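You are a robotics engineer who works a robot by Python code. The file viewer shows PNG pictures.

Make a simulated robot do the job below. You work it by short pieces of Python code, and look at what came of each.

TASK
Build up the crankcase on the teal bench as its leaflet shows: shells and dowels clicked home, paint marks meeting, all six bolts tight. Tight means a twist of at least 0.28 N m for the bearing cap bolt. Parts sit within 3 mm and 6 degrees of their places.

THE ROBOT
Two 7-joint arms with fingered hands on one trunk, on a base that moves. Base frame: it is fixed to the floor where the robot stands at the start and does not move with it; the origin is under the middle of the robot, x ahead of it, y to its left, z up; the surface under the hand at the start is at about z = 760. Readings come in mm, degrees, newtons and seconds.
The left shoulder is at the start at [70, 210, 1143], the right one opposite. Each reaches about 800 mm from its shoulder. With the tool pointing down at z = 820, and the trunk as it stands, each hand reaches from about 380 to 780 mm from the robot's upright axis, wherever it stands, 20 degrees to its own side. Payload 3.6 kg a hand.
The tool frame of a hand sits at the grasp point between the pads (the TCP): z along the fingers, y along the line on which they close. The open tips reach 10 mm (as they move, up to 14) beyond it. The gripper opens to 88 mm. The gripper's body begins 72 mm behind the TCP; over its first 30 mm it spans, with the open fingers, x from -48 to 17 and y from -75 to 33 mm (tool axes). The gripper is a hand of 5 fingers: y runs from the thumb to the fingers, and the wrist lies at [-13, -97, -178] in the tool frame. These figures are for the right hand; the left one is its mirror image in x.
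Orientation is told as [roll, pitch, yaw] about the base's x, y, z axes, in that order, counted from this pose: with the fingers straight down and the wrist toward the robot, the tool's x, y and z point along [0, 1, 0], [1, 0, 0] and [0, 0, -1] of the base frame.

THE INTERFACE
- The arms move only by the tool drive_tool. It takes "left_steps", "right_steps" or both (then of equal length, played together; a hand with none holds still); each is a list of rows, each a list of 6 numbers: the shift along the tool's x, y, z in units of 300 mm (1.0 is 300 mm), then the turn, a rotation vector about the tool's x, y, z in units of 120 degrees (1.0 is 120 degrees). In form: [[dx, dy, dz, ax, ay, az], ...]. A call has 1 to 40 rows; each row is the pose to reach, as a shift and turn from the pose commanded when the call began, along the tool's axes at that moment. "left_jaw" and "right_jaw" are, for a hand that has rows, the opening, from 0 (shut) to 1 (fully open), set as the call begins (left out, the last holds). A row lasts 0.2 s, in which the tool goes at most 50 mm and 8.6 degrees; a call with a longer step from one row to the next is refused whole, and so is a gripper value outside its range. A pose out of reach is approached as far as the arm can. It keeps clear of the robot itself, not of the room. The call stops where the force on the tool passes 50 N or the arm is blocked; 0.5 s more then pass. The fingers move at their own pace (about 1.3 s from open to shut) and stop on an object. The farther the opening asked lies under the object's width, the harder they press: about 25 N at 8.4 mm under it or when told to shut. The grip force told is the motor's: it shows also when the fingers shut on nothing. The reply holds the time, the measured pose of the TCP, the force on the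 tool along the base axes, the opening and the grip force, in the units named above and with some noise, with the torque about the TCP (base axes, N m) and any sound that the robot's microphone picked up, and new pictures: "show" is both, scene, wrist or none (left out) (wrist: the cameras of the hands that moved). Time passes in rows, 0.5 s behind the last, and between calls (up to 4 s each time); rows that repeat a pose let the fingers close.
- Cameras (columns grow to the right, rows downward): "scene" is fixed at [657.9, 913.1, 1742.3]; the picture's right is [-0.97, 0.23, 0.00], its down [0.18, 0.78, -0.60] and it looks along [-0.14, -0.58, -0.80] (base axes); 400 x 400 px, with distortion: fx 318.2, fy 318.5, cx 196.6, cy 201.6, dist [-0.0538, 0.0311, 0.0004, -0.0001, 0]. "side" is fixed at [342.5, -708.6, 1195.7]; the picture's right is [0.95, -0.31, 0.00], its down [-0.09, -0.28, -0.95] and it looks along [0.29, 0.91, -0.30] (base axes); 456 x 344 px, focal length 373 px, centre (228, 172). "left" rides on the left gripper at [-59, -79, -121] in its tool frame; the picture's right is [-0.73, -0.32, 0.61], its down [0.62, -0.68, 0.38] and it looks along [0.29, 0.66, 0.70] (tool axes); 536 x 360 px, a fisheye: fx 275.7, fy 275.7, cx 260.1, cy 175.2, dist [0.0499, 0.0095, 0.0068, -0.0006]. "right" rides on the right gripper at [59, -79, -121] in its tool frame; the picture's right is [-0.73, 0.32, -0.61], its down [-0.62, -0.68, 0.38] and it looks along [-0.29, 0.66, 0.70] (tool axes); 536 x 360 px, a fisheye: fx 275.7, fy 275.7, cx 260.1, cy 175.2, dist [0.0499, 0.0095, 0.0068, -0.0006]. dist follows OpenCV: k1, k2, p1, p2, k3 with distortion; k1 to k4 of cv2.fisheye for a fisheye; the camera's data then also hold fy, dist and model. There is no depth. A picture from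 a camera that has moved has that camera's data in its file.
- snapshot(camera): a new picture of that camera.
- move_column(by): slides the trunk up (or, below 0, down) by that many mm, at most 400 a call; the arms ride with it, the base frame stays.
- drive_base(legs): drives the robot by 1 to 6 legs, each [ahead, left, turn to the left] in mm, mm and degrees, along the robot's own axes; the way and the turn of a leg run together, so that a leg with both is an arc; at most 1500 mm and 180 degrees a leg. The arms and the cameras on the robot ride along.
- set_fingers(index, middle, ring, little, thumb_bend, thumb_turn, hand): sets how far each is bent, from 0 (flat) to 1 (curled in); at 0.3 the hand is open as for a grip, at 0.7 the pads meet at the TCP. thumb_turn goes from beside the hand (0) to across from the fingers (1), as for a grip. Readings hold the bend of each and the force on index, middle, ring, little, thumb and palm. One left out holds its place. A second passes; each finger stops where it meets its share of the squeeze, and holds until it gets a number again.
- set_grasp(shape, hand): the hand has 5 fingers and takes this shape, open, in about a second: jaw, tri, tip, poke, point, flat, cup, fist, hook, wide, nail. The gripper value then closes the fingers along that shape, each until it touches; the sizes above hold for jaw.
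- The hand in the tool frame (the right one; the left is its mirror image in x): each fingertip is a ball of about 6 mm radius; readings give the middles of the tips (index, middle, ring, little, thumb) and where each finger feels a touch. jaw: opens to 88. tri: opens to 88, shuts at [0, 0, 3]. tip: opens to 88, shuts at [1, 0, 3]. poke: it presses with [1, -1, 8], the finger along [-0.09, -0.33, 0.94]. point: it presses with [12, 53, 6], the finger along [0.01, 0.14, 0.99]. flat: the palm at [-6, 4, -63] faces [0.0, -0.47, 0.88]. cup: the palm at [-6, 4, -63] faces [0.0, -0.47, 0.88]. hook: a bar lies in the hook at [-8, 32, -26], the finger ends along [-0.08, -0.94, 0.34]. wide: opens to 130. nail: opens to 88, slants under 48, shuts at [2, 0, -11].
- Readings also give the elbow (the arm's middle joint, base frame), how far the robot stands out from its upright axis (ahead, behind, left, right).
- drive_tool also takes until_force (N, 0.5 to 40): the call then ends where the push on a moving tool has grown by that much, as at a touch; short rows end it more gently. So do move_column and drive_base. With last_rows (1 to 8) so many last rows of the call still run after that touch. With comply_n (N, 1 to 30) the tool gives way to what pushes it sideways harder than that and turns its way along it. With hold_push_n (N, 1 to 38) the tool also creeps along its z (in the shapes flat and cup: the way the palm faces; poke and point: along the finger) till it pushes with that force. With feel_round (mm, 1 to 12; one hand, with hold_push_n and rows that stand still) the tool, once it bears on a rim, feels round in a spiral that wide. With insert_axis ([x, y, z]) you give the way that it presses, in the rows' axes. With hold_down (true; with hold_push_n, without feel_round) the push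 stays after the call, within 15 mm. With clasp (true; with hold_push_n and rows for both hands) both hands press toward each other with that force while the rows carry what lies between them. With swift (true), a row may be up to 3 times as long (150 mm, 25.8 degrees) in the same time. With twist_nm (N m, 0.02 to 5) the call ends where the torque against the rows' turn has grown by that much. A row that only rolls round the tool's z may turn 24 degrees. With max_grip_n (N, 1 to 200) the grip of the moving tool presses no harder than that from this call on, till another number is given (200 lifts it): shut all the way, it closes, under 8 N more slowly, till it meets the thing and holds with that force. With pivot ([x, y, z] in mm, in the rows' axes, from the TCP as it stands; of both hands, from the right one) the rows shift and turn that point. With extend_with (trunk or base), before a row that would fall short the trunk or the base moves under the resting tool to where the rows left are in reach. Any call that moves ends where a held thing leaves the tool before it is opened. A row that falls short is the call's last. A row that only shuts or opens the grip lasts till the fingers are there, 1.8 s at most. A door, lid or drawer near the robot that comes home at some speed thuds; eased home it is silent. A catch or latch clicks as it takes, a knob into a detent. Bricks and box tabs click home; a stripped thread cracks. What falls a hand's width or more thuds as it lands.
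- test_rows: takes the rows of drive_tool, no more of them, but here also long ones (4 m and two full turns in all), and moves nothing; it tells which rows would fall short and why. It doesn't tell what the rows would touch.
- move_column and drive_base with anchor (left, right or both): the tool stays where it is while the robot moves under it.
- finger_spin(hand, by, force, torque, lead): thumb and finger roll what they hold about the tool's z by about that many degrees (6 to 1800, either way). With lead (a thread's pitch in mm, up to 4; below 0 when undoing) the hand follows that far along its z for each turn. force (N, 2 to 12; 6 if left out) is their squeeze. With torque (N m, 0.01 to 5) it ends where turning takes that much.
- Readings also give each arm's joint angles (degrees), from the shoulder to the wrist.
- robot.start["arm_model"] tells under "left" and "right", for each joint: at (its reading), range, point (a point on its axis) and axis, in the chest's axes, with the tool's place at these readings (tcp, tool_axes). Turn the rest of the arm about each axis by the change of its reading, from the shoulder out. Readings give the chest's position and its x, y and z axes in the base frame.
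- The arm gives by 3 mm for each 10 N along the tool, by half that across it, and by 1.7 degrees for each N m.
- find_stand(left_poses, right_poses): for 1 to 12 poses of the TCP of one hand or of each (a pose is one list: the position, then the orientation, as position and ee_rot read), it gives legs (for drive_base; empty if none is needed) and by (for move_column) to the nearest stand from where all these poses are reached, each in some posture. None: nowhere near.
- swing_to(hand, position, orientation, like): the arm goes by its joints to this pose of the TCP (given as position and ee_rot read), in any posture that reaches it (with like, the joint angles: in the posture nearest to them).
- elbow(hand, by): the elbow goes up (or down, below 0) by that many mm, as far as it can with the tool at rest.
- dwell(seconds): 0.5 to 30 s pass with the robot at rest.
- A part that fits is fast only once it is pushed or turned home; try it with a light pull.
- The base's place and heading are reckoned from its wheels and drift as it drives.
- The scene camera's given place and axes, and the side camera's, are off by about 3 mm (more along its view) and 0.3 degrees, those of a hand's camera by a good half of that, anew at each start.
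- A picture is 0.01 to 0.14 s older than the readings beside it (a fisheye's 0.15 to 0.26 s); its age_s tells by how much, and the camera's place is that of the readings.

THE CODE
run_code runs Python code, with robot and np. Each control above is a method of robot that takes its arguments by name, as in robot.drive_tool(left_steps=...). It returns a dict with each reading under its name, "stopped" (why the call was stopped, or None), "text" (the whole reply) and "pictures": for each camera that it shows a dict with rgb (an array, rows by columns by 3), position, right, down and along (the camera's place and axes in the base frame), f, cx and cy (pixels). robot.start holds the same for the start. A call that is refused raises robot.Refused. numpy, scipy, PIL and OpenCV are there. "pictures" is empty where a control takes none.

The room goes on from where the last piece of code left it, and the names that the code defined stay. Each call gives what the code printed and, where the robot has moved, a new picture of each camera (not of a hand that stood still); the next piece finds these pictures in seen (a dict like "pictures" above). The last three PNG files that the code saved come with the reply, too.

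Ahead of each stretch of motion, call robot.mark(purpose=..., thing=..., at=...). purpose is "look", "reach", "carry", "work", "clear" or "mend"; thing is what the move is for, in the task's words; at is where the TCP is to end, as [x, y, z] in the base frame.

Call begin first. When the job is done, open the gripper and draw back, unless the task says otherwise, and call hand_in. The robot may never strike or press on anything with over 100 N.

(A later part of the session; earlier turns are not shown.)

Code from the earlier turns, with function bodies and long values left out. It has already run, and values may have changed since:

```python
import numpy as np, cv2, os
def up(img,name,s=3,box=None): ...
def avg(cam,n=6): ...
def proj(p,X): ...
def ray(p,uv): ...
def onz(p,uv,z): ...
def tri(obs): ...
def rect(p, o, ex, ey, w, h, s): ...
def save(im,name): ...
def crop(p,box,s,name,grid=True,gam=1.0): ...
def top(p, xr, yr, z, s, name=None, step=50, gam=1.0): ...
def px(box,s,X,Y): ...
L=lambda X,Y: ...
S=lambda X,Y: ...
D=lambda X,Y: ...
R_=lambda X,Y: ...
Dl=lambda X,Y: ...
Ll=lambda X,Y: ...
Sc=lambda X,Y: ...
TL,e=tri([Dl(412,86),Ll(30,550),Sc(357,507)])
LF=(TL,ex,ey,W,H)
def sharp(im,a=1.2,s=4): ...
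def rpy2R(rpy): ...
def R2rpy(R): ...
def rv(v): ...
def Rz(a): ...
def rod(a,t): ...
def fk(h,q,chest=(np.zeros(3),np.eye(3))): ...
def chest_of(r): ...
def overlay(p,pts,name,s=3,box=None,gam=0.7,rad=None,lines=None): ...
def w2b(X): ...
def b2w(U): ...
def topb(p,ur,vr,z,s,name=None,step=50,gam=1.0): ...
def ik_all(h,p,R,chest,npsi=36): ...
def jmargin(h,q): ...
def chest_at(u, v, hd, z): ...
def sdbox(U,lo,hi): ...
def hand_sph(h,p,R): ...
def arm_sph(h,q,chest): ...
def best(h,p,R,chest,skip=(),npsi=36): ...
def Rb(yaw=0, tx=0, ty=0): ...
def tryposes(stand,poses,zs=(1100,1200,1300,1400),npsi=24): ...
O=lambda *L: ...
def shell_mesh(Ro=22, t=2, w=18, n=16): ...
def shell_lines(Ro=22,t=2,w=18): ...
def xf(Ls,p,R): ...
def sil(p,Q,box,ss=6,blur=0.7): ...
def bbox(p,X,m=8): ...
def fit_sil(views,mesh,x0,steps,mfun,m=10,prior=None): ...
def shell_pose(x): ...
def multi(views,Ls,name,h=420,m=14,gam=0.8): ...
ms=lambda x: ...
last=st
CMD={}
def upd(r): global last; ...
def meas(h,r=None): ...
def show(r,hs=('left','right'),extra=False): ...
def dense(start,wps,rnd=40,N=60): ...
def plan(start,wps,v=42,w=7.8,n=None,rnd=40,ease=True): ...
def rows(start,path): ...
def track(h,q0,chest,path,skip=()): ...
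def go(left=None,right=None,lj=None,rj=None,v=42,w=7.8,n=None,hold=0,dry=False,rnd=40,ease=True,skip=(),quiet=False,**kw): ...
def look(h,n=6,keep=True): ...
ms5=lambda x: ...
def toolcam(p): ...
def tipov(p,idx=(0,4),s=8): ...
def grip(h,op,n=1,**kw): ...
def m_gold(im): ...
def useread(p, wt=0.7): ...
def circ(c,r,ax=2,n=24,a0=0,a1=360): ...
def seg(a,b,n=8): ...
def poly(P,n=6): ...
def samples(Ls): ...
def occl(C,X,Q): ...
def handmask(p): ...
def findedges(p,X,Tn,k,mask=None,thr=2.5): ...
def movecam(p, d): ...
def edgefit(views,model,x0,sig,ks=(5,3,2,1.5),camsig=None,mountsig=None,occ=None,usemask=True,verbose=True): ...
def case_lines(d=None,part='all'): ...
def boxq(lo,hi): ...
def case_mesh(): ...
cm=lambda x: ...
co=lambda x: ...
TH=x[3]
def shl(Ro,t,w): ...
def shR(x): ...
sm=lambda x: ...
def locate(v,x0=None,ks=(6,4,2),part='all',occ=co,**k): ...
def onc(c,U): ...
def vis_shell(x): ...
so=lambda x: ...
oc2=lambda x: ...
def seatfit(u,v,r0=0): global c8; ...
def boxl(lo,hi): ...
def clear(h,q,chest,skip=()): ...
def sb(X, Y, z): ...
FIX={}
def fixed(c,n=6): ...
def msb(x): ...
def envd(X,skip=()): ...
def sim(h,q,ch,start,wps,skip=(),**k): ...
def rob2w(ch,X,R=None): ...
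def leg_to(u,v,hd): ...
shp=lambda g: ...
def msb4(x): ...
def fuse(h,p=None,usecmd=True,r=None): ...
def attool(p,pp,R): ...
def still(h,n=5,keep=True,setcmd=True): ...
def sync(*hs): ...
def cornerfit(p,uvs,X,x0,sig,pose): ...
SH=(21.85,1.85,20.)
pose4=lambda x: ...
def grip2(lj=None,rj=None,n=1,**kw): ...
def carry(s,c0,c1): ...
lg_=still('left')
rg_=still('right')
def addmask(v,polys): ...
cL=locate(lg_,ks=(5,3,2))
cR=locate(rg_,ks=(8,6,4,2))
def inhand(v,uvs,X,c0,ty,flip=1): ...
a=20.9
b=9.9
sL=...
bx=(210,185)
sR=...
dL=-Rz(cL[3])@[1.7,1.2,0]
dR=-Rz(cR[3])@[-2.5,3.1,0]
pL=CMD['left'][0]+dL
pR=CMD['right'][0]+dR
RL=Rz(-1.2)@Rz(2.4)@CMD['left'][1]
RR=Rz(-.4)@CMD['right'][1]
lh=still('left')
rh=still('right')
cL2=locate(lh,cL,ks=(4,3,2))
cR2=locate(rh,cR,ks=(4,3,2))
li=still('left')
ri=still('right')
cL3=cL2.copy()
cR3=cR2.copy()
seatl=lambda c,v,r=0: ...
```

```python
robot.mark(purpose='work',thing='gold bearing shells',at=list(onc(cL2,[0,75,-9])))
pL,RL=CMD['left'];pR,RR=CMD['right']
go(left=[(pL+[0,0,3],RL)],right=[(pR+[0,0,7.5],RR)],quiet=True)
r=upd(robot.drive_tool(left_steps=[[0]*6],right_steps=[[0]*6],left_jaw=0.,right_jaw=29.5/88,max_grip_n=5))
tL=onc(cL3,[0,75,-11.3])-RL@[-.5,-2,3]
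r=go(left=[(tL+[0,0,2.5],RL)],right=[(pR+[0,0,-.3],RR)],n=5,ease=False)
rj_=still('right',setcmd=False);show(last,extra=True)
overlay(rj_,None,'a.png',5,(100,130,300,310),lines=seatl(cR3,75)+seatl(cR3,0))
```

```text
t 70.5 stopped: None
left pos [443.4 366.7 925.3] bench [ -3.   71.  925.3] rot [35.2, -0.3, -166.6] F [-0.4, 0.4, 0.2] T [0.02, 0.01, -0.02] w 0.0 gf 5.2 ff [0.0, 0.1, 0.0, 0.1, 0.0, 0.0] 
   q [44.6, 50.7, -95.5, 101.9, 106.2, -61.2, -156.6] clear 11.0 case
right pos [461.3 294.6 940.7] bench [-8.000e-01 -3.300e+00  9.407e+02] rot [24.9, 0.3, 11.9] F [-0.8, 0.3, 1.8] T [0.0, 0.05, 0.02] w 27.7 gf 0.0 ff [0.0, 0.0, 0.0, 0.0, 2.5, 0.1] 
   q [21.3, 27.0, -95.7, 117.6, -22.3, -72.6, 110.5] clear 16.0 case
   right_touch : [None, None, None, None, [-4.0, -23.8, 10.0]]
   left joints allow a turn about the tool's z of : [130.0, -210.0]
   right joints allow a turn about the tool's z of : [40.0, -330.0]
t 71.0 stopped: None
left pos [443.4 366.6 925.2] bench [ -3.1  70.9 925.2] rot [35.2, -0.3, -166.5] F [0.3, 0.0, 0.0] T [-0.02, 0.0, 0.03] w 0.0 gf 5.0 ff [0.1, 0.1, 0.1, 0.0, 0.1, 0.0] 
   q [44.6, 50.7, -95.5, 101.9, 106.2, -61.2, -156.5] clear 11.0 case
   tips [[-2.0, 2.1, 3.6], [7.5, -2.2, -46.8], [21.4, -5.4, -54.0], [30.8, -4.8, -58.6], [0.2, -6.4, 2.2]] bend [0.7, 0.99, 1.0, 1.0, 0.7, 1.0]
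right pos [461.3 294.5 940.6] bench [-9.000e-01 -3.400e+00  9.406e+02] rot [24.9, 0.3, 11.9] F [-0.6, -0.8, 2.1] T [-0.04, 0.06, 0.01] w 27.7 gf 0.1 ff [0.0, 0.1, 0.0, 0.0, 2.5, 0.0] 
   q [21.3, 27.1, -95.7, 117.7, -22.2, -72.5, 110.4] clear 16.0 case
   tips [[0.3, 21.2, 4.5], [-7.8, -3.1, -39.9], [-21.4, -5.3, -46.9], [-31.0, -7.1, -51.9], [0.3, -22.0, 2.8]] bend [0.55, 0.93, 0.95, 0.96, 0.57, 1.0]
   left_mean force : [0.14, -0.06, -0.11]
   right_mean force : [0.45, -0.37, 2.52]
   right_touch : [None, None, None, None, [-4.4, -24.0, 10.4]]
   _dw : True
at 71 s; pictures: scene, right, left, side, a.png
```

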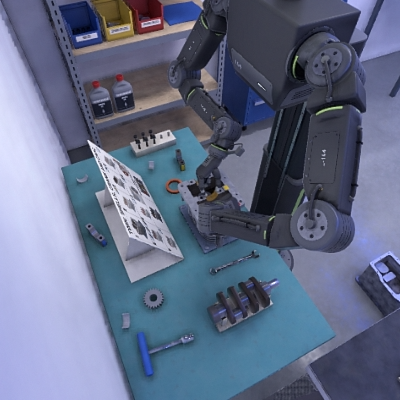

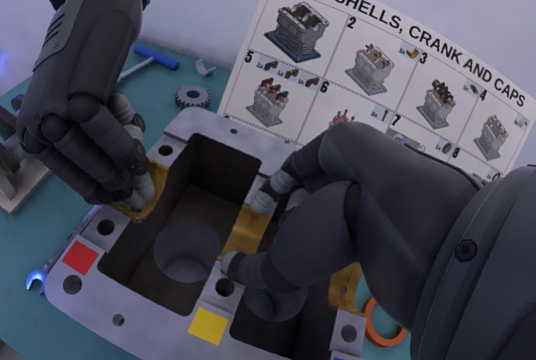

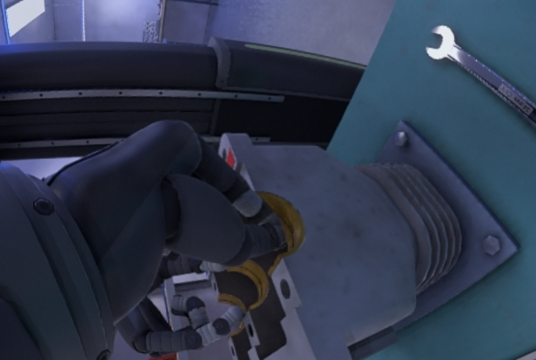

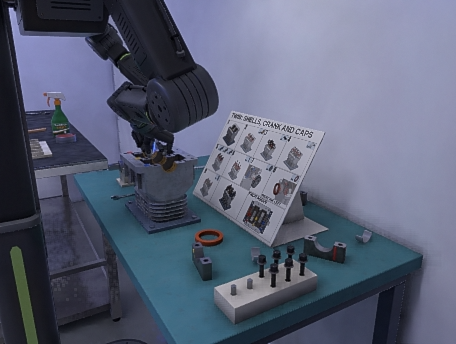

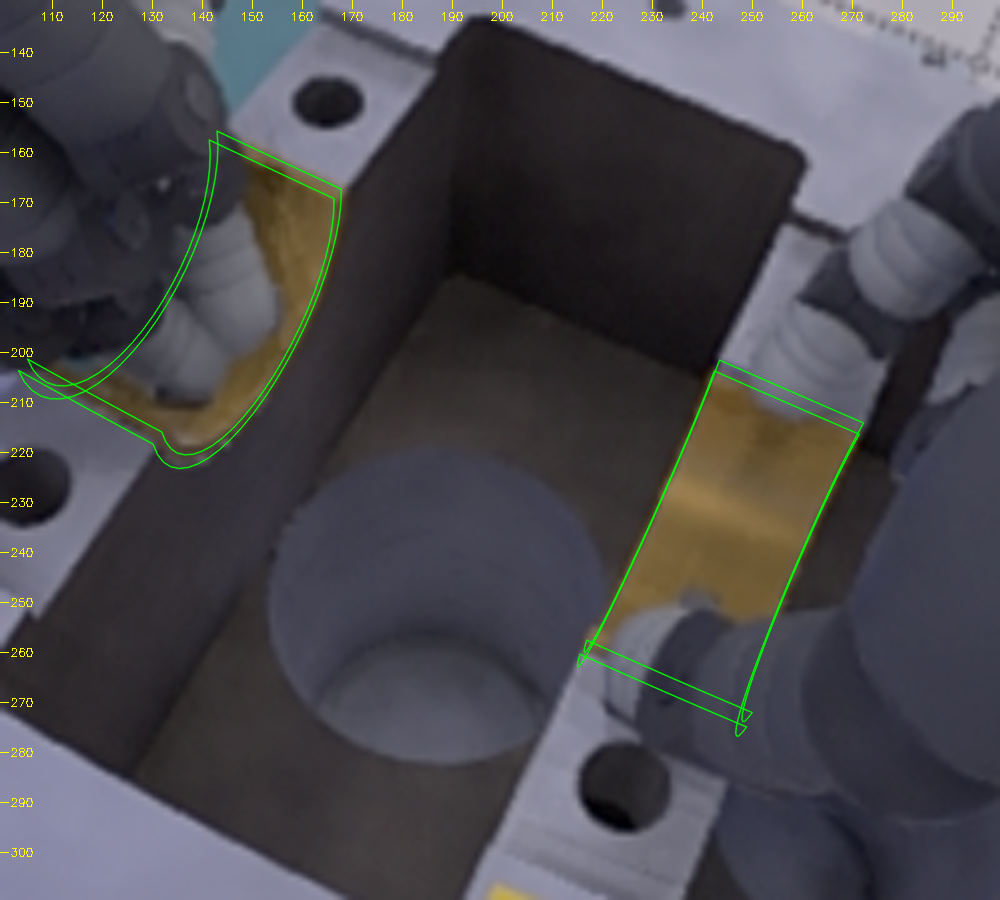

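```python
pL,RL=CMD['left'];pR,RR=CMD['right'];eu=Rz(TH)[:,0];ev=Rz(TH)[:,1]
r=go(left=[(pL-[0,0,3],RL)],right=[(pR+[0,0,4],RR),(pR+[0,0,4]+3.6*eu,RR),(pR+3.6*eu-[0,0,.5],RR)],v=2.5,ease=False,rnd=1.5)
rj_=still('right',setcmd=False);show(last,extra=True)
cc=cR3.copy();addmask(rj_,[[(215,255),(247,188),(285,205),(260,290),(215,290)],[(60,0),(150,0),(180,150),(155,225),(120,218),(60,200)]]);cc=locate(rj_,cc,ks=(4,3,2))
overlay(rj_,None,'a.png',5,(100,130,300,310),lines=seatl(cc,75)+seatl(cc,0))
```

```text
t 72.5 stopped: None
left pos [443.3 367.6 922. ] bench [ -2.9  71.9 922. ] rot [35.2, -0.3, -166.5] F [0.0, -0.3, 2.0] T [-0.04, 0.03, -0.03] w 0.0 gf 4.8 ff [0.0, 0.0, 0.0, 0.1, 0.0, 0.0] 
   q [44.4, 50.6, -95.5, 101.4, 106.3, -61.2, -156.9] clear 9.0 case
right pos [465.9 295.8 939.3] bench [  3.9  -3.1 939.3] rot [25.0, 0.2, 12.0] F [0.7, -0.2, 2.6] T [0.0, -0.07, -0.01] w 27.7 gf 0.1 ff [3.1, 0.0, 0.0, 0.0, 0.2, 0.0] 
   q [21.5, 27.1, -95.2, 117.3, -22.0, -72.0, 110.2] clear 16.0 case
   right_touch : [[-3.6, 22.0, 9.0], None, None, None, None]
   left joints allow a turn about the tool's z of : [130.0, -210.0]
   right joints allow a turn about the tool's z of : [40.0, -330.0]
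   heard : snap
t 73.0 stopped: None
left pos [443.1 367.6 921.9] bench [ -3.1  71.9 921.9] rot [35.2, -0.3, -166.5] F [0.6, 0.4, 2.2] T [0.0, -0.02, 0.03] w 0.0 gf 5.1 ff [0.1, 0.1, 0.1, 0.0, 0.1, 0.1] 
   q [44.4, 50.6, -95.5, 101.4, 106.2, -61.2, -156.9] clear 9.0 case
   tips [[-2.0, 2.1, 3.6], [7.5, -2.2, -46.8], [21.4, -5.4, -54.0], [30.8, -4.8, -58.6], [0.2, -6.4, 2.2]] bend [0.7, 0.99, 1.0, 1.0, 0.7, 1.0]
right pos [466.  296.  939.3] bench [  4.1  -2.9 939.3] rot [25.2, 0.2, 12.1] F [0.8, 0.6, 3.5] T [0.01, -0.06, 0.04] w 27.0 gf 0.0 ff [4.3, 0.0, 0.0, 0.1, 0.1, 0.0] 
   q [21.5, 27.1, -95.2, 117.3, -22.1, -72.0, 110.3] clear 16.0 case
   tips [[0.3, 21.2, 4.5], [-7.8, -3.1, -39.9], [-21.4, -5.3, -46.9], [-31.0, -7.1, -51.9], [0.5, -20.8, 3.9]] bend [0.56, 0.93, 0.95, 0.96, 0.58, 1.0]
   left_mean force : [0.59, -0.36, 1.97]
   right_mean force : [-0.21, 0.58, 3.39]
   right_touch : [[-4.1, 22.0, 8.9], None, None, None, None]
   _dw : True
fit [461.71 295.18 929.19  12.49] sd [0.07 0.08 0.13 0.07] [(197, 0.25)]
at 73 s; pictures: scene, right, side, a.png
```

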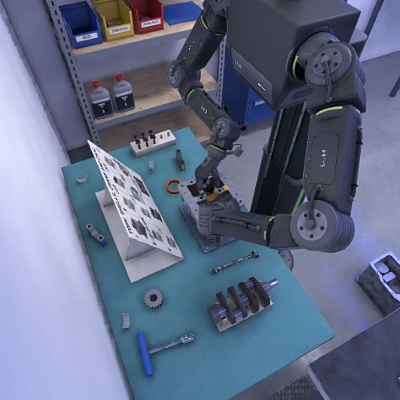

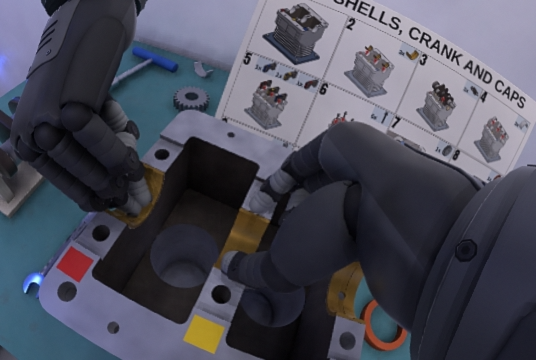

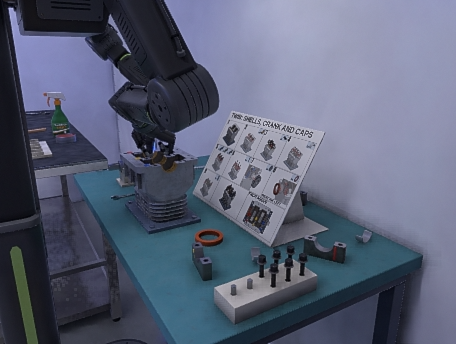

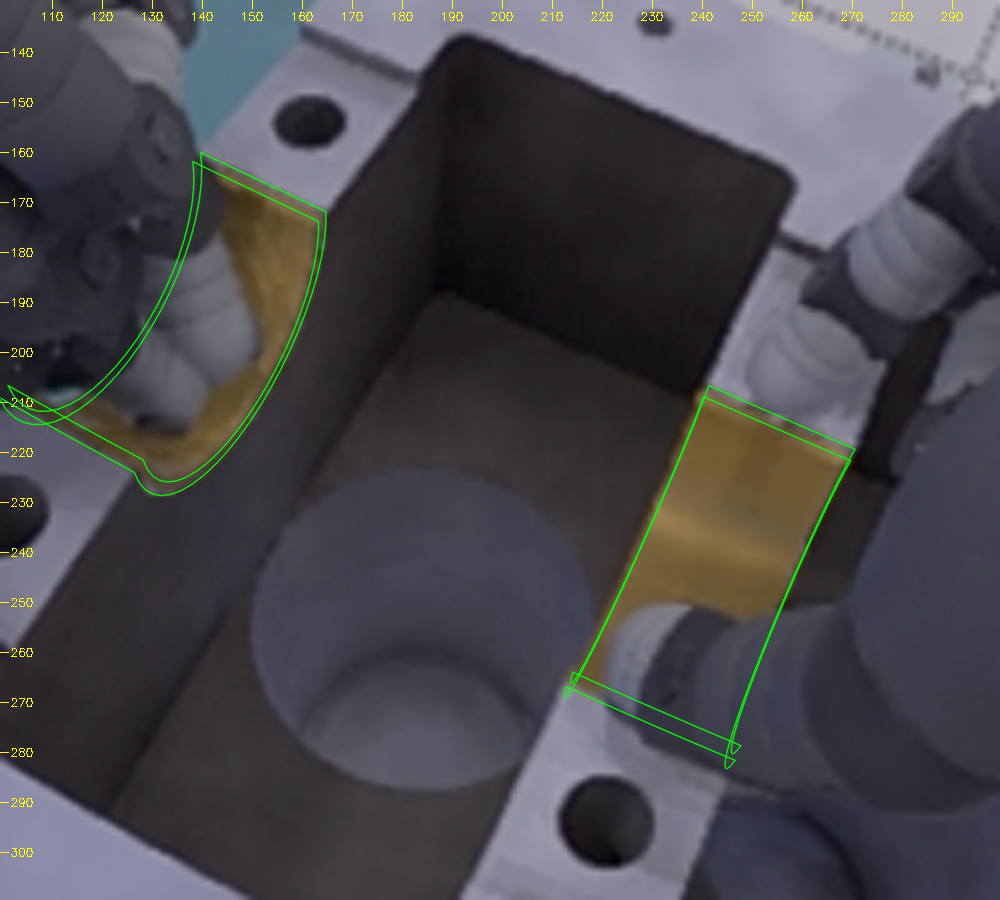

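```python
pL,RL=CMD['left'];pR,RR=CMD['right']
r=go(left=[(pL-[0,0,1.8],RL)],right=[(pR+[0,0,4]-1.5*eu,RR)],n=2,ease=False)
r=grip('right',0.,max_grip_n=5)
tR=onc(cc,[0,0,-11.3])-RR@[0,-2,3]
r=go(right=[(tR+[0,0,6],RR),(tR-[0,0,.8],RR)],v=6,rnd=2)
```

```text
t 74.1 stopped: None
left pos [442.9 367.5 921.8] bench [ -3.4  71.9 921.8] rot [35.3, -0.3, -166.4] F [0.6, -0.4, 7.3] T [0.0, 0.02, 0.0] w 0.0 gf 4.5 ff [13.9, 0.0, 0.1, 0.1, 0.0, 0.1] 
   q [44.3, 50.6, -95.4, 101.3, 106.4, -61.2, -157.1] clear 9.0 case
right pos [463.7 294.2 942.6] bench [  1.4  -4.2 942.6] rot [25.1, 0.3, 12.0] F [-0.3, -0.3, 0.0] T [-0.01, 0.04, 0.0] w 26.8 gf 0.1 ff [0.1, 0.0, 0.0, 0.0, 0.0, 0.1] 
   q [21.3, 27.1, -95.2, 117.9, -22.0, -72.6, 110.0] clear 18.0 case
   left_touch : [[-2.9, 2.3, 7.2], None, None, None, None]
   left joints allow a turn about the tool's z of : [130.0, -210.0]
   right joints allow a turn about the tool's z of : [40.0, -330.0]
t 75.6 stopped: None
right pos [463.8 294.2 942.7] bench [  1.5  -4.2 942.7] rot [25.1, 0.3, 12.0] F [0.9, -0.4, -0.2] T [0.04, 0.01, 0.01] w 0.2 gf 4.3 ff [0.1, 0.0, 0.0, 0.0, 0.0, 0.1] 
   q [21.3, 27.1, -95.2, 117.9, -22.0, -72.6, 110.0] clear 18.0 case
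   tips [[2.0, 3.3, 2.6], [-8.0, -3.2, -40.9], [-20.9, -6.2, -47.8], [-31.3, -6.4, -53.2], [-0.3, -5.0, 3.0]] bend [0.69, 0.94, 0.96, 0.97, 0.7, 1.0]
   left_mean force : [1.24, -0.17, 8.19]
   left_touch : [[-1.7, 2.2, 6.6], None, None, None, None]
   right_mean force : [-0.26, -0.13, 0.35]
   right joints allow a turn about the tool's z of : [40.0, -330.0]
t 77.4 stopped: None
right pos [462.6 293.5 922.6] bench [ 2.000e-01 -4.600e+00  9.226e+02] rot [25.0, 0.4, 12.0] F [1.4, -1.7, 8.9] T [-0.02, 0.06, 0.01] w 0.2 gf 4.6 ff [0.0, 0.0, 0.0, 0.1, 14.8, 0.0] 
   q [20.1, 27.0, -95.2, 113.9, -23.7, -69.1, 111.6] clear -4.0 case
   left_touch : [[-2.0, 1.9, 7.4], None, None, None, None]
   right_touch : [None, None, None, None, [-1.8, -4.2, 5.9]]
   right joints allow a turn about the tool's z of : [50.0, -330.0]
   heard : snap
at 77 s; pictures: scene, right, side
```

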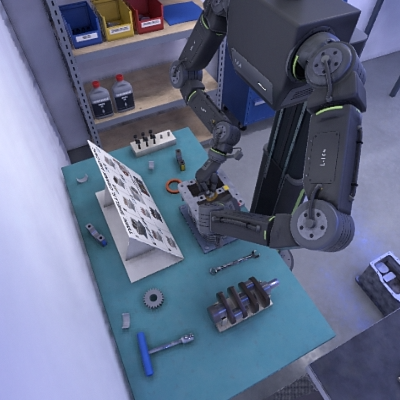

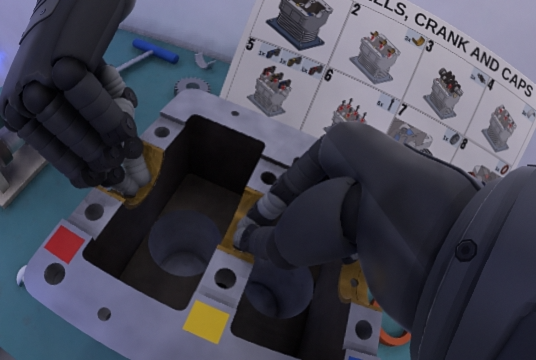

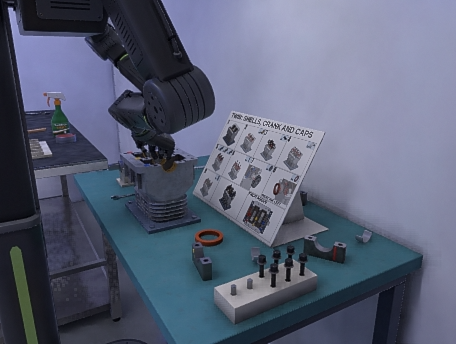

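```python
CASE=np.array([461.5,294.8,929.7,12.3]);CASE0=np.array([461.41,297.99,930.03,12.24])
OB=np.array([CASE[0],CASE[1],0]);TH=CASE[3]
def fixw(X):  # true start frame -> present (drifted) base frame
    return b2w((np.array(X,float)-[CASE0[0],CASE0[1],0])@Rz(CASE0[3]))
def drifted(p):
    q=dict(p);Rr=Rz(TH-CASE0[3]);q['position']=fixw(p['position'])
    for k in ('right','down','along'): q[k]=Rr@p[k]
    return q
SC=drifted(FIX['scene']);SD=drifted(FIX['side'])
print('block on floor',[w2b(onz(SC,uv,0)).round() for uv in [(355,278),(385,315)]],'table',[w2b(onz(SC,uv,z)).round() for z in (850,900) for uv in [(307,366),(400,309)]])
ch=chest_of(last);print(w2b(ch[0]))
for z in (1400,1300,1200):
  c1=(np.r_[ch[0][:2],z],ch[1]);print(z)
  for ty in (0,15,30):
    print('  pick',ty,[(best('left',b2w([50,325,zz]),Rb(180,0,ty),c1,('crank',)) or [0])[1:] for zz in (850,1000)])
    print('  place',ty,[(best('left',b2w([0,0,zz]),Rb(-90,0,ty),c1,('case',)) or [0])[1:] for zz in (953,1020)])
topb(SC,(-120,200),(230,420),825,4,'a.png',step=20,gam=.7)
```

```text
block on floor [array([-845.,  291.,    0.]), array([-844.,  532.,    0.])] table [array([  3., 552., 850.]), array([-328.,  552.,  850.]), array([ 21., 553., 900.]), array([-291.,  552.,  900.])]
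[-252.5851127   -51.57558377 1397.3       ]
1400
  pick 0 [(116, 'bench', 14, array([  59.,   49., -121.,   70.,  -76.,   67.,   18.])), (167, 'self', 10, array([  91.,  -13.,  136.,  100., -128.,  -56.,  121.]))]
  place 0 [(98, 'self', 22, array([  4.,  41., -52., 122.,  48., -59., -37.])), (71, 'self', 10, array([  9.,  43., -51., 134.,  50., -67., -28.]))]
  pick 15 [(115, 'bench', 15, array([  59.,   50., -123.,   63.,  -60.,   66.,   -5.])), (176, 'self', 12, array([  88.,   -7.,  132.,   95., -124.,  -69.,  106.]))]
  place 15 [(69, 'self', 16, array([-19.,  30., -34., 128.,  32., -60., -55.])), (32, 'self', 4, array([  79.,   41., -136.,  140.,    1.,  -43.,   42.]))]
  pick 30 [(111, 'bench', 10, array([  59.,   45., -135.,   49.,  147.,  -71.,  147.])), (198, 'table', 4, array([  92.,    9.,  143.,   86., -138.,  -72.,  104.]))]
  place 30 [(65, 'self', 15, array([-39.,   7., -17., 129.,  28., -55., -94.])), (7, 'self', 2, array([  70.,   40., -137.,  142.,  -19.,  -58.,   41.]))]
1300
  pick 0 [(116, 'bench', 11, array([  83.,  -11.,  136.,   92., -125.,  -55.,  123.])), (224, 'case', 11, array([ -49.,  129.,    6.,  111.,  124.,  -70., -159.]))]
  place 0 [(48, 'self', 6, array([ 12.,  44., -50., 138.,  53., -71., -23.])), []]
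  pick 15 [(115, 'bench', 13, array([ 80.,  -5., 133.,  87.,  60.,  68., -71.])), (225, 'table', 12, array([-47., 128.,  -1., 106., -43.,  69.,  -0.]))]
  place 15 [[], []]
  pick 30 [(111, 'bench', 8, array([  78.,   61., -135.,   77.,  133.,  -73.,  162.])), (197, 'table', 11, array([-50., 134.,  -9.,  98., -22.,  70., -29.]))]
  place 30 [[], []]
1200
  pick 0 [(117, 'bench', 9, array([  99.,  -14.,  135.,  107., -133.,  -57.,  120.])), (124, 'self', 9, array([129., -12., 138., 116.,  21.,  63., -50.]))]
  place 0 [[], []]
  pick 15 [(115, 'bench', 11, array([  96.,   -8.,  130.,  101., -128.,  -70.,  105.])), (155, 'self', 9, array([130.,  -1., 138., 111.,  19.,  71., -59.]))]
  place 15 [[], []]
  pick 30 [(112, 'bench', 7, array([ 101.,    8.,  140.,   93., -142.,  -73.,  104.])), (191, 'self', 2, array([135.,  15., 145., 104.,  10.,  78., -58.]))]
  place 30 [[], []]
at 77 s; pictures: a.png
```

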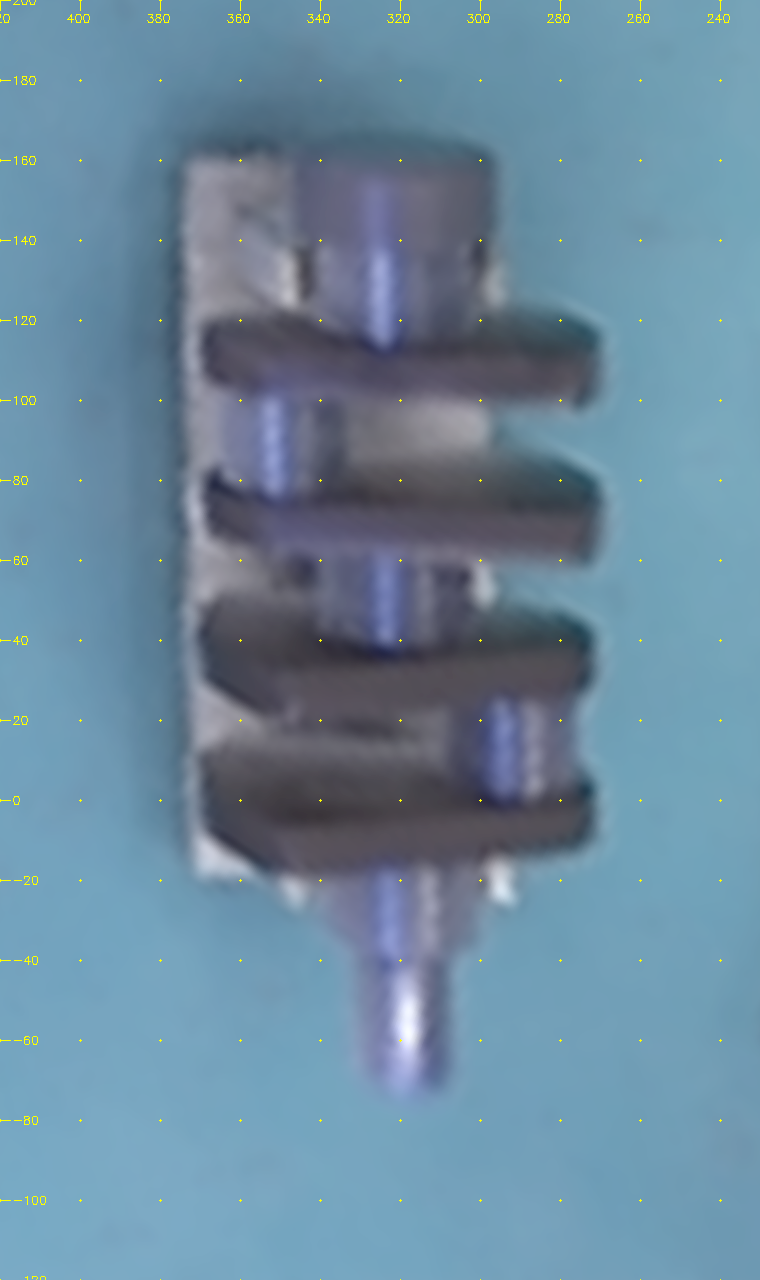

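```python
CMD['left']=fuse('left');CMD['right']=fuse('right')
ch=chest_of(last)
RCP=Rb(180,0,0);RCQ=Rb(-90,0,0)
WL=[(CMD['left'][0]+[0,0,50],CMD['left'][1]),(b2w([55,310,960]),Rb(-176,0,8))]
WR=[(CMD['right'][0]+[0,0,60],CMD['right'][1]),(b2w([40,-200,990]),Rb(-10,0,15)),(b2w([70,-350,880]),Rb(-25,0,5))]
q,s=sim('left',last['left_joint angles'],ch,CMD['left'],WL,skip=('case',))
q,s=sim('left',q,ch,s,[(b2w([50,322,848]),RCP)],skip=('crank',))
q,s=sim('left',q,ch,s,[(b2w([50,322,950]),RCP),(b2w([50,200,1025]),Rb(-135,0,0)),(b2w([0,0,1015]),RCQ)],skip=('crank',))
q,s=sim('left',q,ch,s,[(b2w([0,0,953]),RCQ)],skip=('case',))
go(left=WL,right=WR,dry=True,skip=('case',))
```

```text
left 9 {'worst': (100, 'crank', 8), 'jm': 0, 'err': np.float64(0.2), 'q': array([  63.,   66., -105.,   92.,  102.,  -81., -157.])}
    left 5 {'worst': (113, 'bench', 4), 'jm': 0, 'err': np.float64(0.2), 'q': array([  44.,   52.,  -94.,   71.,   88.,  -78., -160.])}
    left 16 {'worst': (75, 'self', 15), 'jm': 0, 'err': np.float64(0.2), 'q': array([ 38.,  52., -84., 133.,  50., -50., -11.])}
    left 3 {'worst': (81, 'self', 0), 'jm': 14, 'err': np.float64(0.3), 'q': array([ 34.,  49., -87., 123.,  47., -42., -16.])}
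left 12 {'worst': (100, 'crank', 11), 'jm': 0, 'err': np.float64(0.3), 'q': array([  63.,   66., -105.,   92.,  102.,  -81., -157.])}
right 12 {'worst': (28, 'self', 4), 'jm': 3, 'err': np.float64(0.2), 'q': array([ 23.,  65., -88., 112., -13., -59., 121.])}
every row is in reach
left fingertips at the last pose, as now bent (base frame): [[448.0, 610.0, 956.0], [451.0, 609.0, 1006.0], [458.0, 598.0, 1015.0], [460.0, 589.0, 1021.0], [455.0, 610.0, 956.0]]
right fingertips at the last pose, as now bent (base frame): [[608.0, -31.0, 876.0], [600.0, -43.0, 925.0], [595.0, -55.0, 930.0], [592.0, -65.0, 934.0], [600.0, -30.0, 876.0]]
at 77 s; pictures: scene, side
```

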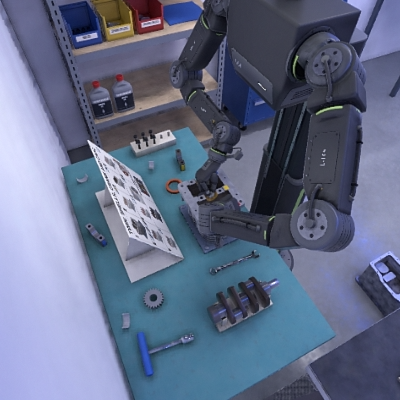

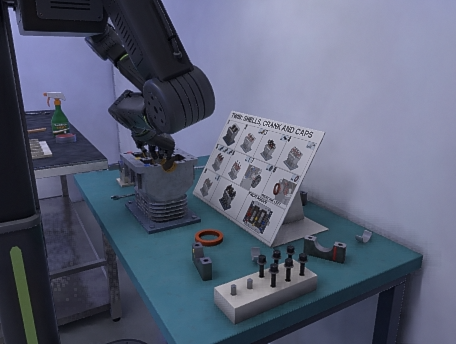

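```python
robot.mark(purpose='reach',thing='crankshaft',at=list(b2w([50,322,848])))
go(left=WL,right=WR,rj=62/88*0)
r=upd(robot.set_grasp(shape='tri',hand='left'));show(r,['left'],True)
k1=still('left',8);r1=still('right',8)
crop(k1,(150,0,536,360),4,'a.png',gam=.65)
crop(r1,(0,0,400,360),3,'b.png',gam=.8)
crop(fixed('scene'),(170,160,255,235),10,'c.png')
```

```text
t 81.1 stopped: None
left pos [451.  609.3 958.6] bench [ 56.7 309.5 958.6] rot [8.0, 0.0, -163.7] F [0.0, -0.3, -0.1] T [0.0, -0.02, 0.03] w 0.0 gf 4.9 ff [0.0, 0.1, 0.0, 0.0, 0.0, 0.0] 
   q [69.7, 65.8, -113.5, 93.0, 104.6, -77.7, -157.6] clear 100.0 crank
right pos [605.7 -32.2 879.6] bench [  71.2 -350.2  879.6] rot [4.9, -0.1, -12.8] F [0.3, -0.1, 0.0] T [0.01, -0.01, 0.0] w 0.2 gf 4.5 ff [0.0, 0.0, 0.0, 0.1, 0.1, 0.0] 
   q [10.6, 64.1, -73.4, 112.6, -13.5, -58.1, 115.0] clear 59.0 block
   left joints allow a turn about the tool's z of : [40.0, -120.0]
   right joints allow a turn about the tool's z of : [30.0, -330.0]
t 82.0 stopped: None
left pos [450.9 609.3 958.6] bench [ 56.6 309.5 958.6] rot [8.0, 0.0, -163.7] F [-0.9, -0.1, -0.4] T [0.02, -0.02, -0.02] w 77.5 gf 0.1 ff [0.1, 0.0, 0.1, 0.1, 0.0, 0.0] 
   q [69.7, 65.8, -113.5, 93.0, 104.6, -77.7, -157.6] clear 100.0 crank
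   tips [[-6.0, 43.7, 3.3], [8.4, 42.0, 2.8], [21.6, -6.1, -47.6], [31.1, -6.4, -53.7], [-0.1, -48.1, 2.7]] bend [0.34, 0.37, 0.96, 0.98, 0.35, 0.98]
at 100 s; pictures: scene, right, left, side, a.png, b.png, c.png
```

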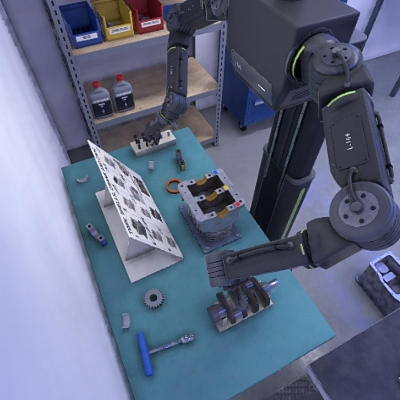

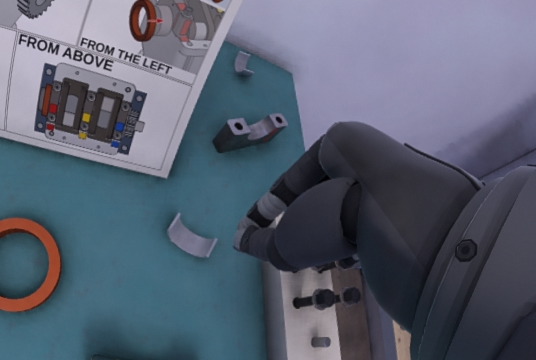

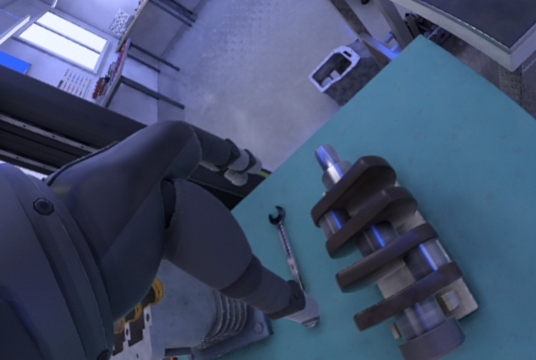

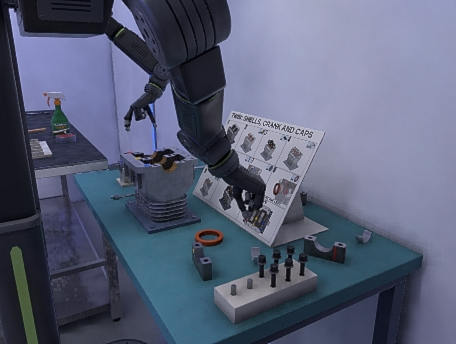

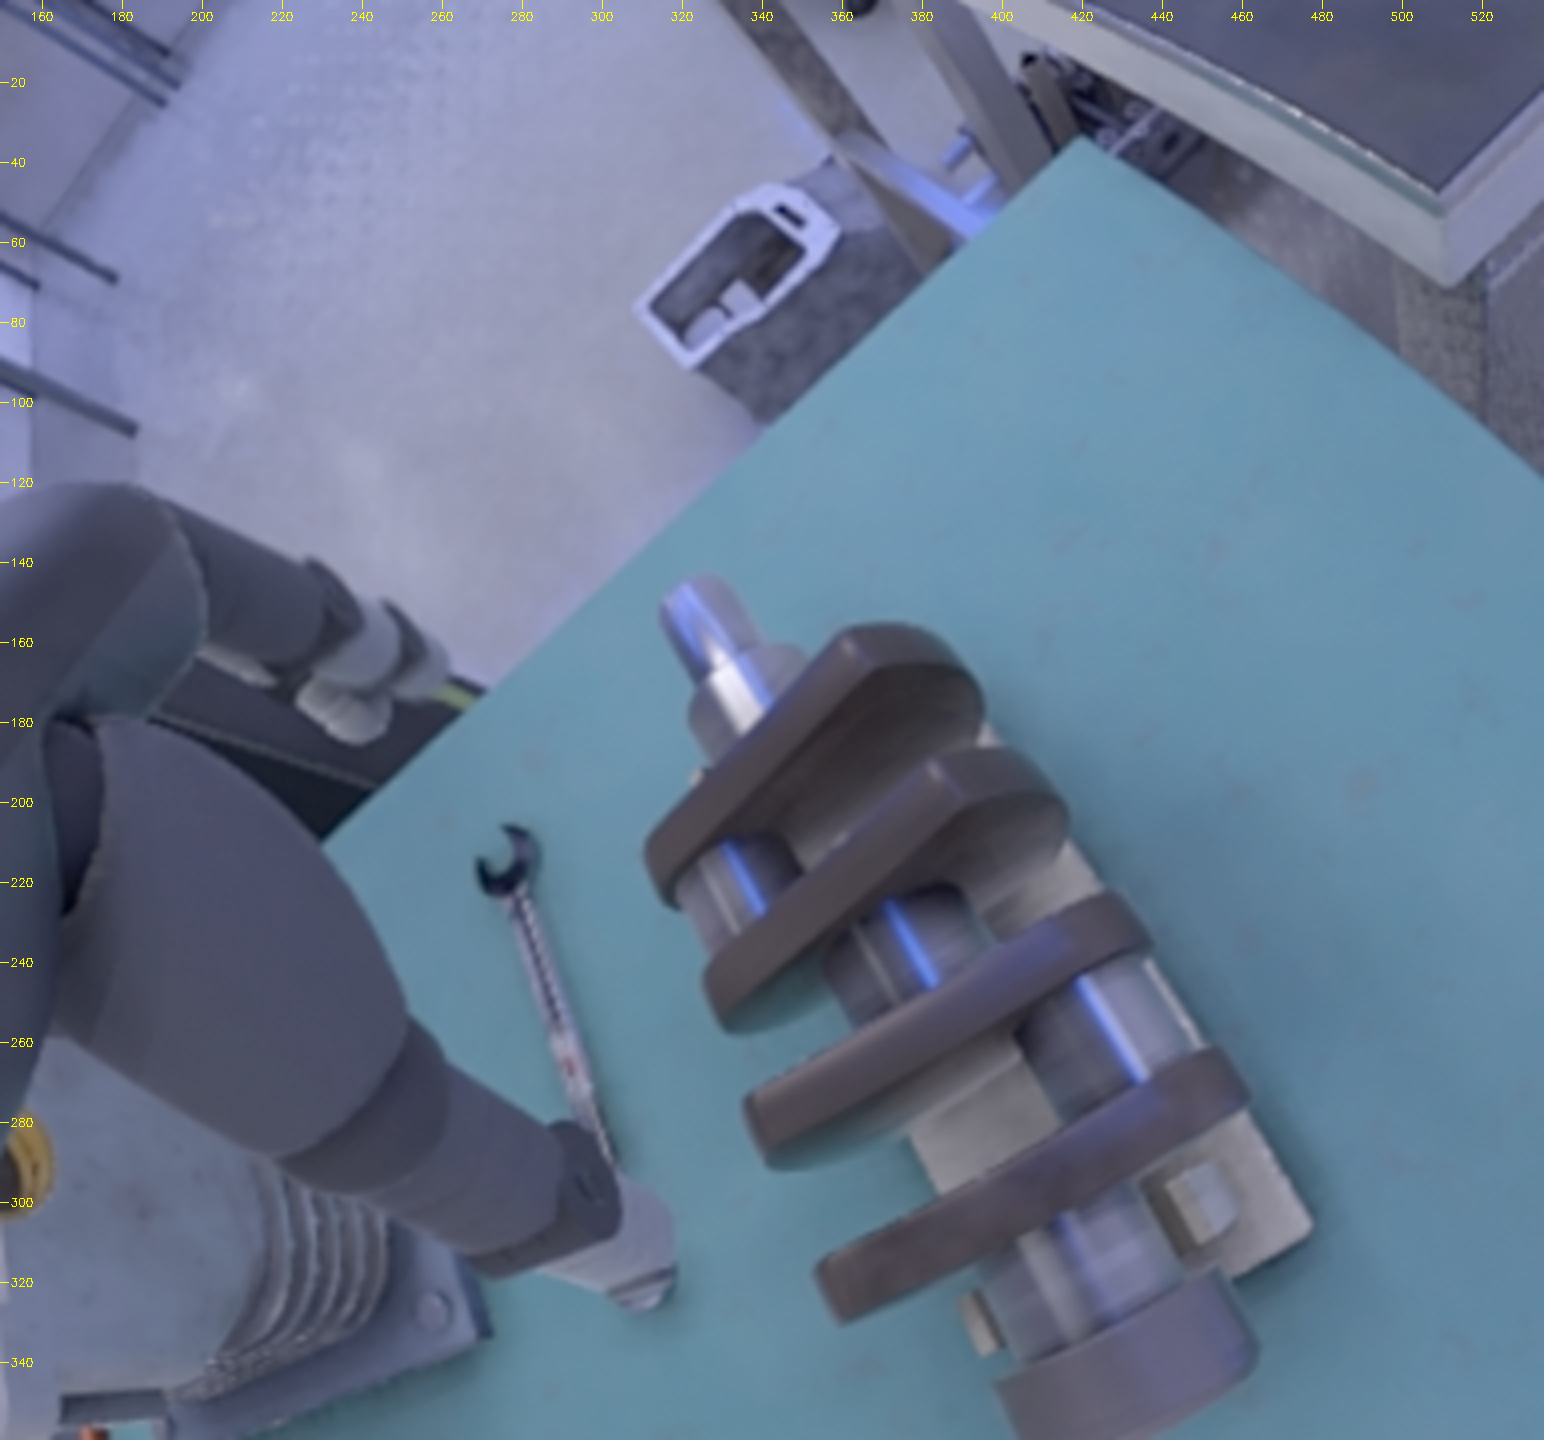

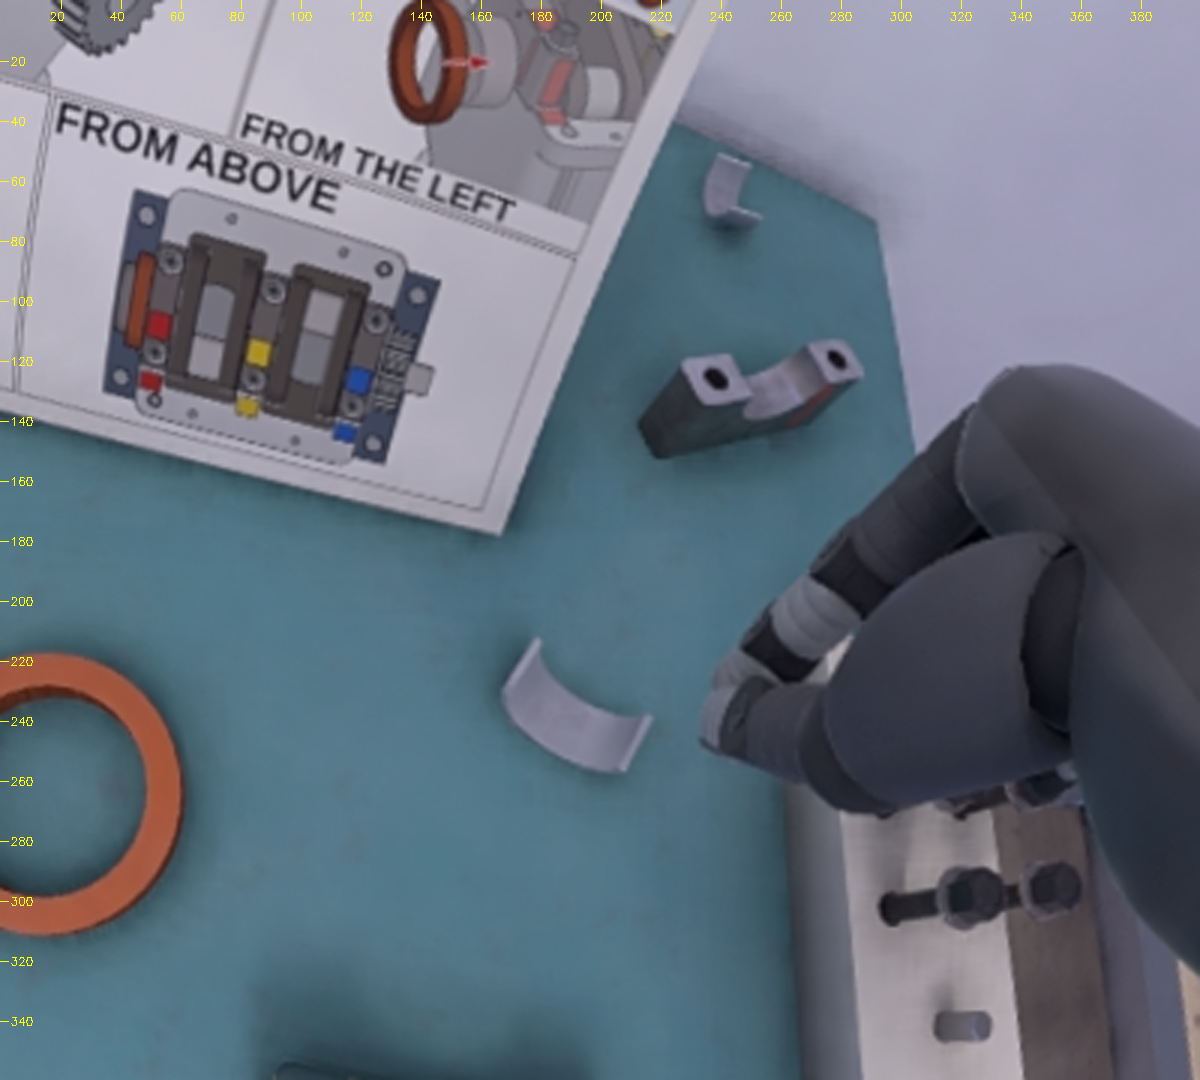

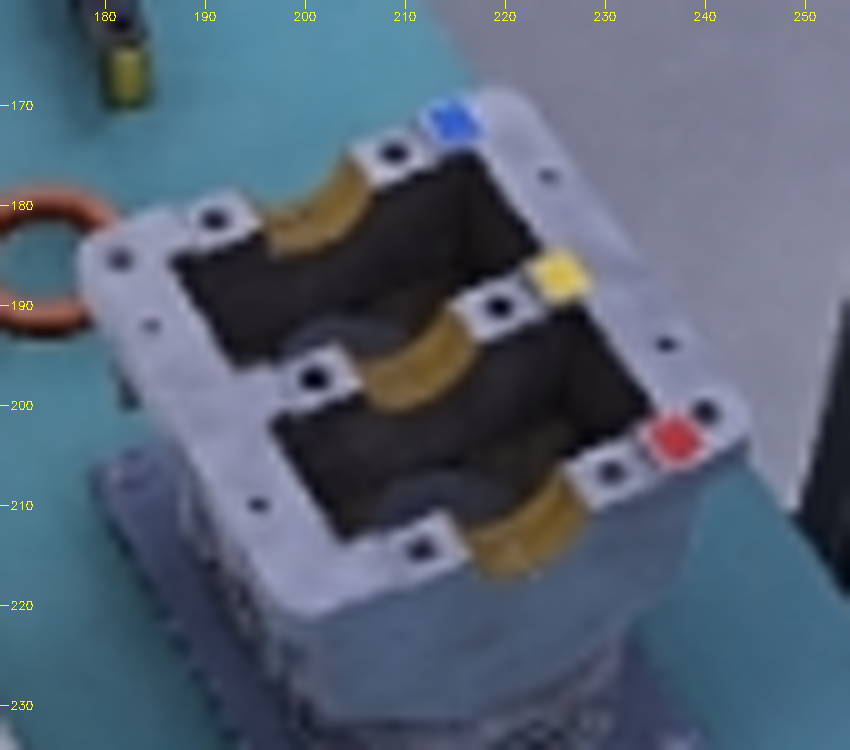

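```python
save(sharp(rect(r1,fixw(TL)+LF[1]*255+LF[2]*200,LF[1],LF[2],150,100,9),0.8,6),'c.png')
# crank: e, pin-end radius, counterweight radius, corner angle, web in, web out, r journal, r pin, r flange, flange in, flange out, r nose, nose in, nose end
KD=np.array([27,20,51,60,11.5,24.5,20,16,25,87,108,11,88,121.])
def webprof(d,n=10):
    e,rp,Rc,ang=d[:4];c=np.array([-Rc*np.cos(np.radians(ang)),Rc*np.sin(np.radians(ang))]);w=c-[e,0];L=np.linalg.norm(w);t=np.arctan2(w[1],w[0])-np.arccos(rp/L)
    A=np.array([[e+rp*np.cos(a),rp*np.sin(a)] for a in np.linspace(-t,t,n+1)])
    B=np.array([[Rc*np.cos(a),Rc*np.sin(a)] for a in np.radians(np.linspace(180-ang,180+ang,n+1))])
    return np.vstack([A,np.linspace(A[-1],B[0],n+1)[1:-1],B,np.linspace(B[-1],A[0],n+1)[1:]])
def crank_solids(d=None):
    d=KD if d is None else d;e,_,_,_,wi,wo,rj,rp,rf,f0,f1,rn,n0,n1=d;P=webprof(d);t=np.linspace(0,2*np.pi,21);C=np.c_[np.cos(t),np.sin(t)];S=[]
    for s in (1,-1):
        for y0,y1 in ((wi,wo),(75-wo,75-wi)): S.append((P*[-s,1],s*y0,s*y1))
        S.append((C*rp+[-s*e,0],s*wo,s*(75-wo)))
    S+=[(C*rj,-wi,wi),(C*rj,75-wi,f0),(C*rj,-75+wi,-n0),(C*rf,f0,f1),(C*rn,-n0,-n1)]
    return S
ex3=lambda P,y:np.c_[P[:,0],np.full(len(P),y),P[:,1]]
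def crank_lines(d=None): return [ex3(P,y) for P,y0,y1 in crank_solids(d) for y in (y0,y1)]
def crank_mesh(d=None,st=2):
    Q=[]
    for P,y0,y1 in crank_solids(d):
        P=P[::st];A=ex3(P,y0);B=ex3(P,y1);Q+=list(np.stack([A[:-1],A[1:],B[1:],B[:-1]],1))
        for F in (A,B):
            c=F.mean(0);n=len(F)-1
            Q+=[[c,F[i],F[i+1],F[min(i+2,n)]] for i in range(0,n,2)]
    return np.array(Q)
kR=lambda x:Rz(TH+x[3])@rv([0,x[4],0])@rv([x[5],0,0])
km=lambda x:xf(crank_lines(x[6:] if len(x)>6 else None),b2w(x[:3]),kR(x))
ko=lambda x:crank_mesh(x[6:] if len(x)>6 else None)@kR(x).T+b2w(x[:3])
def vislines(p,Ls,Q):
    X,T=samples(Ls);o=occl(p['position'],X,Q);return [np.array([x-t/2,x+t/2]) for x,t,k in zip(X,T,o) if not k]
xk=np.r_[51,321,825,-90,0,0,KD]
overlay(k1,None,'a.png',5,(290,130,490,360),lines=vislines(k1,km(xk),ko(xk)))
overlay(SC,None,'b.png',12,(200,270,285,340),lines=vislines(SC,km(xk),ko(xk)))
```

```text
at 100 s; pictures: c.png, a.png, b.png
```

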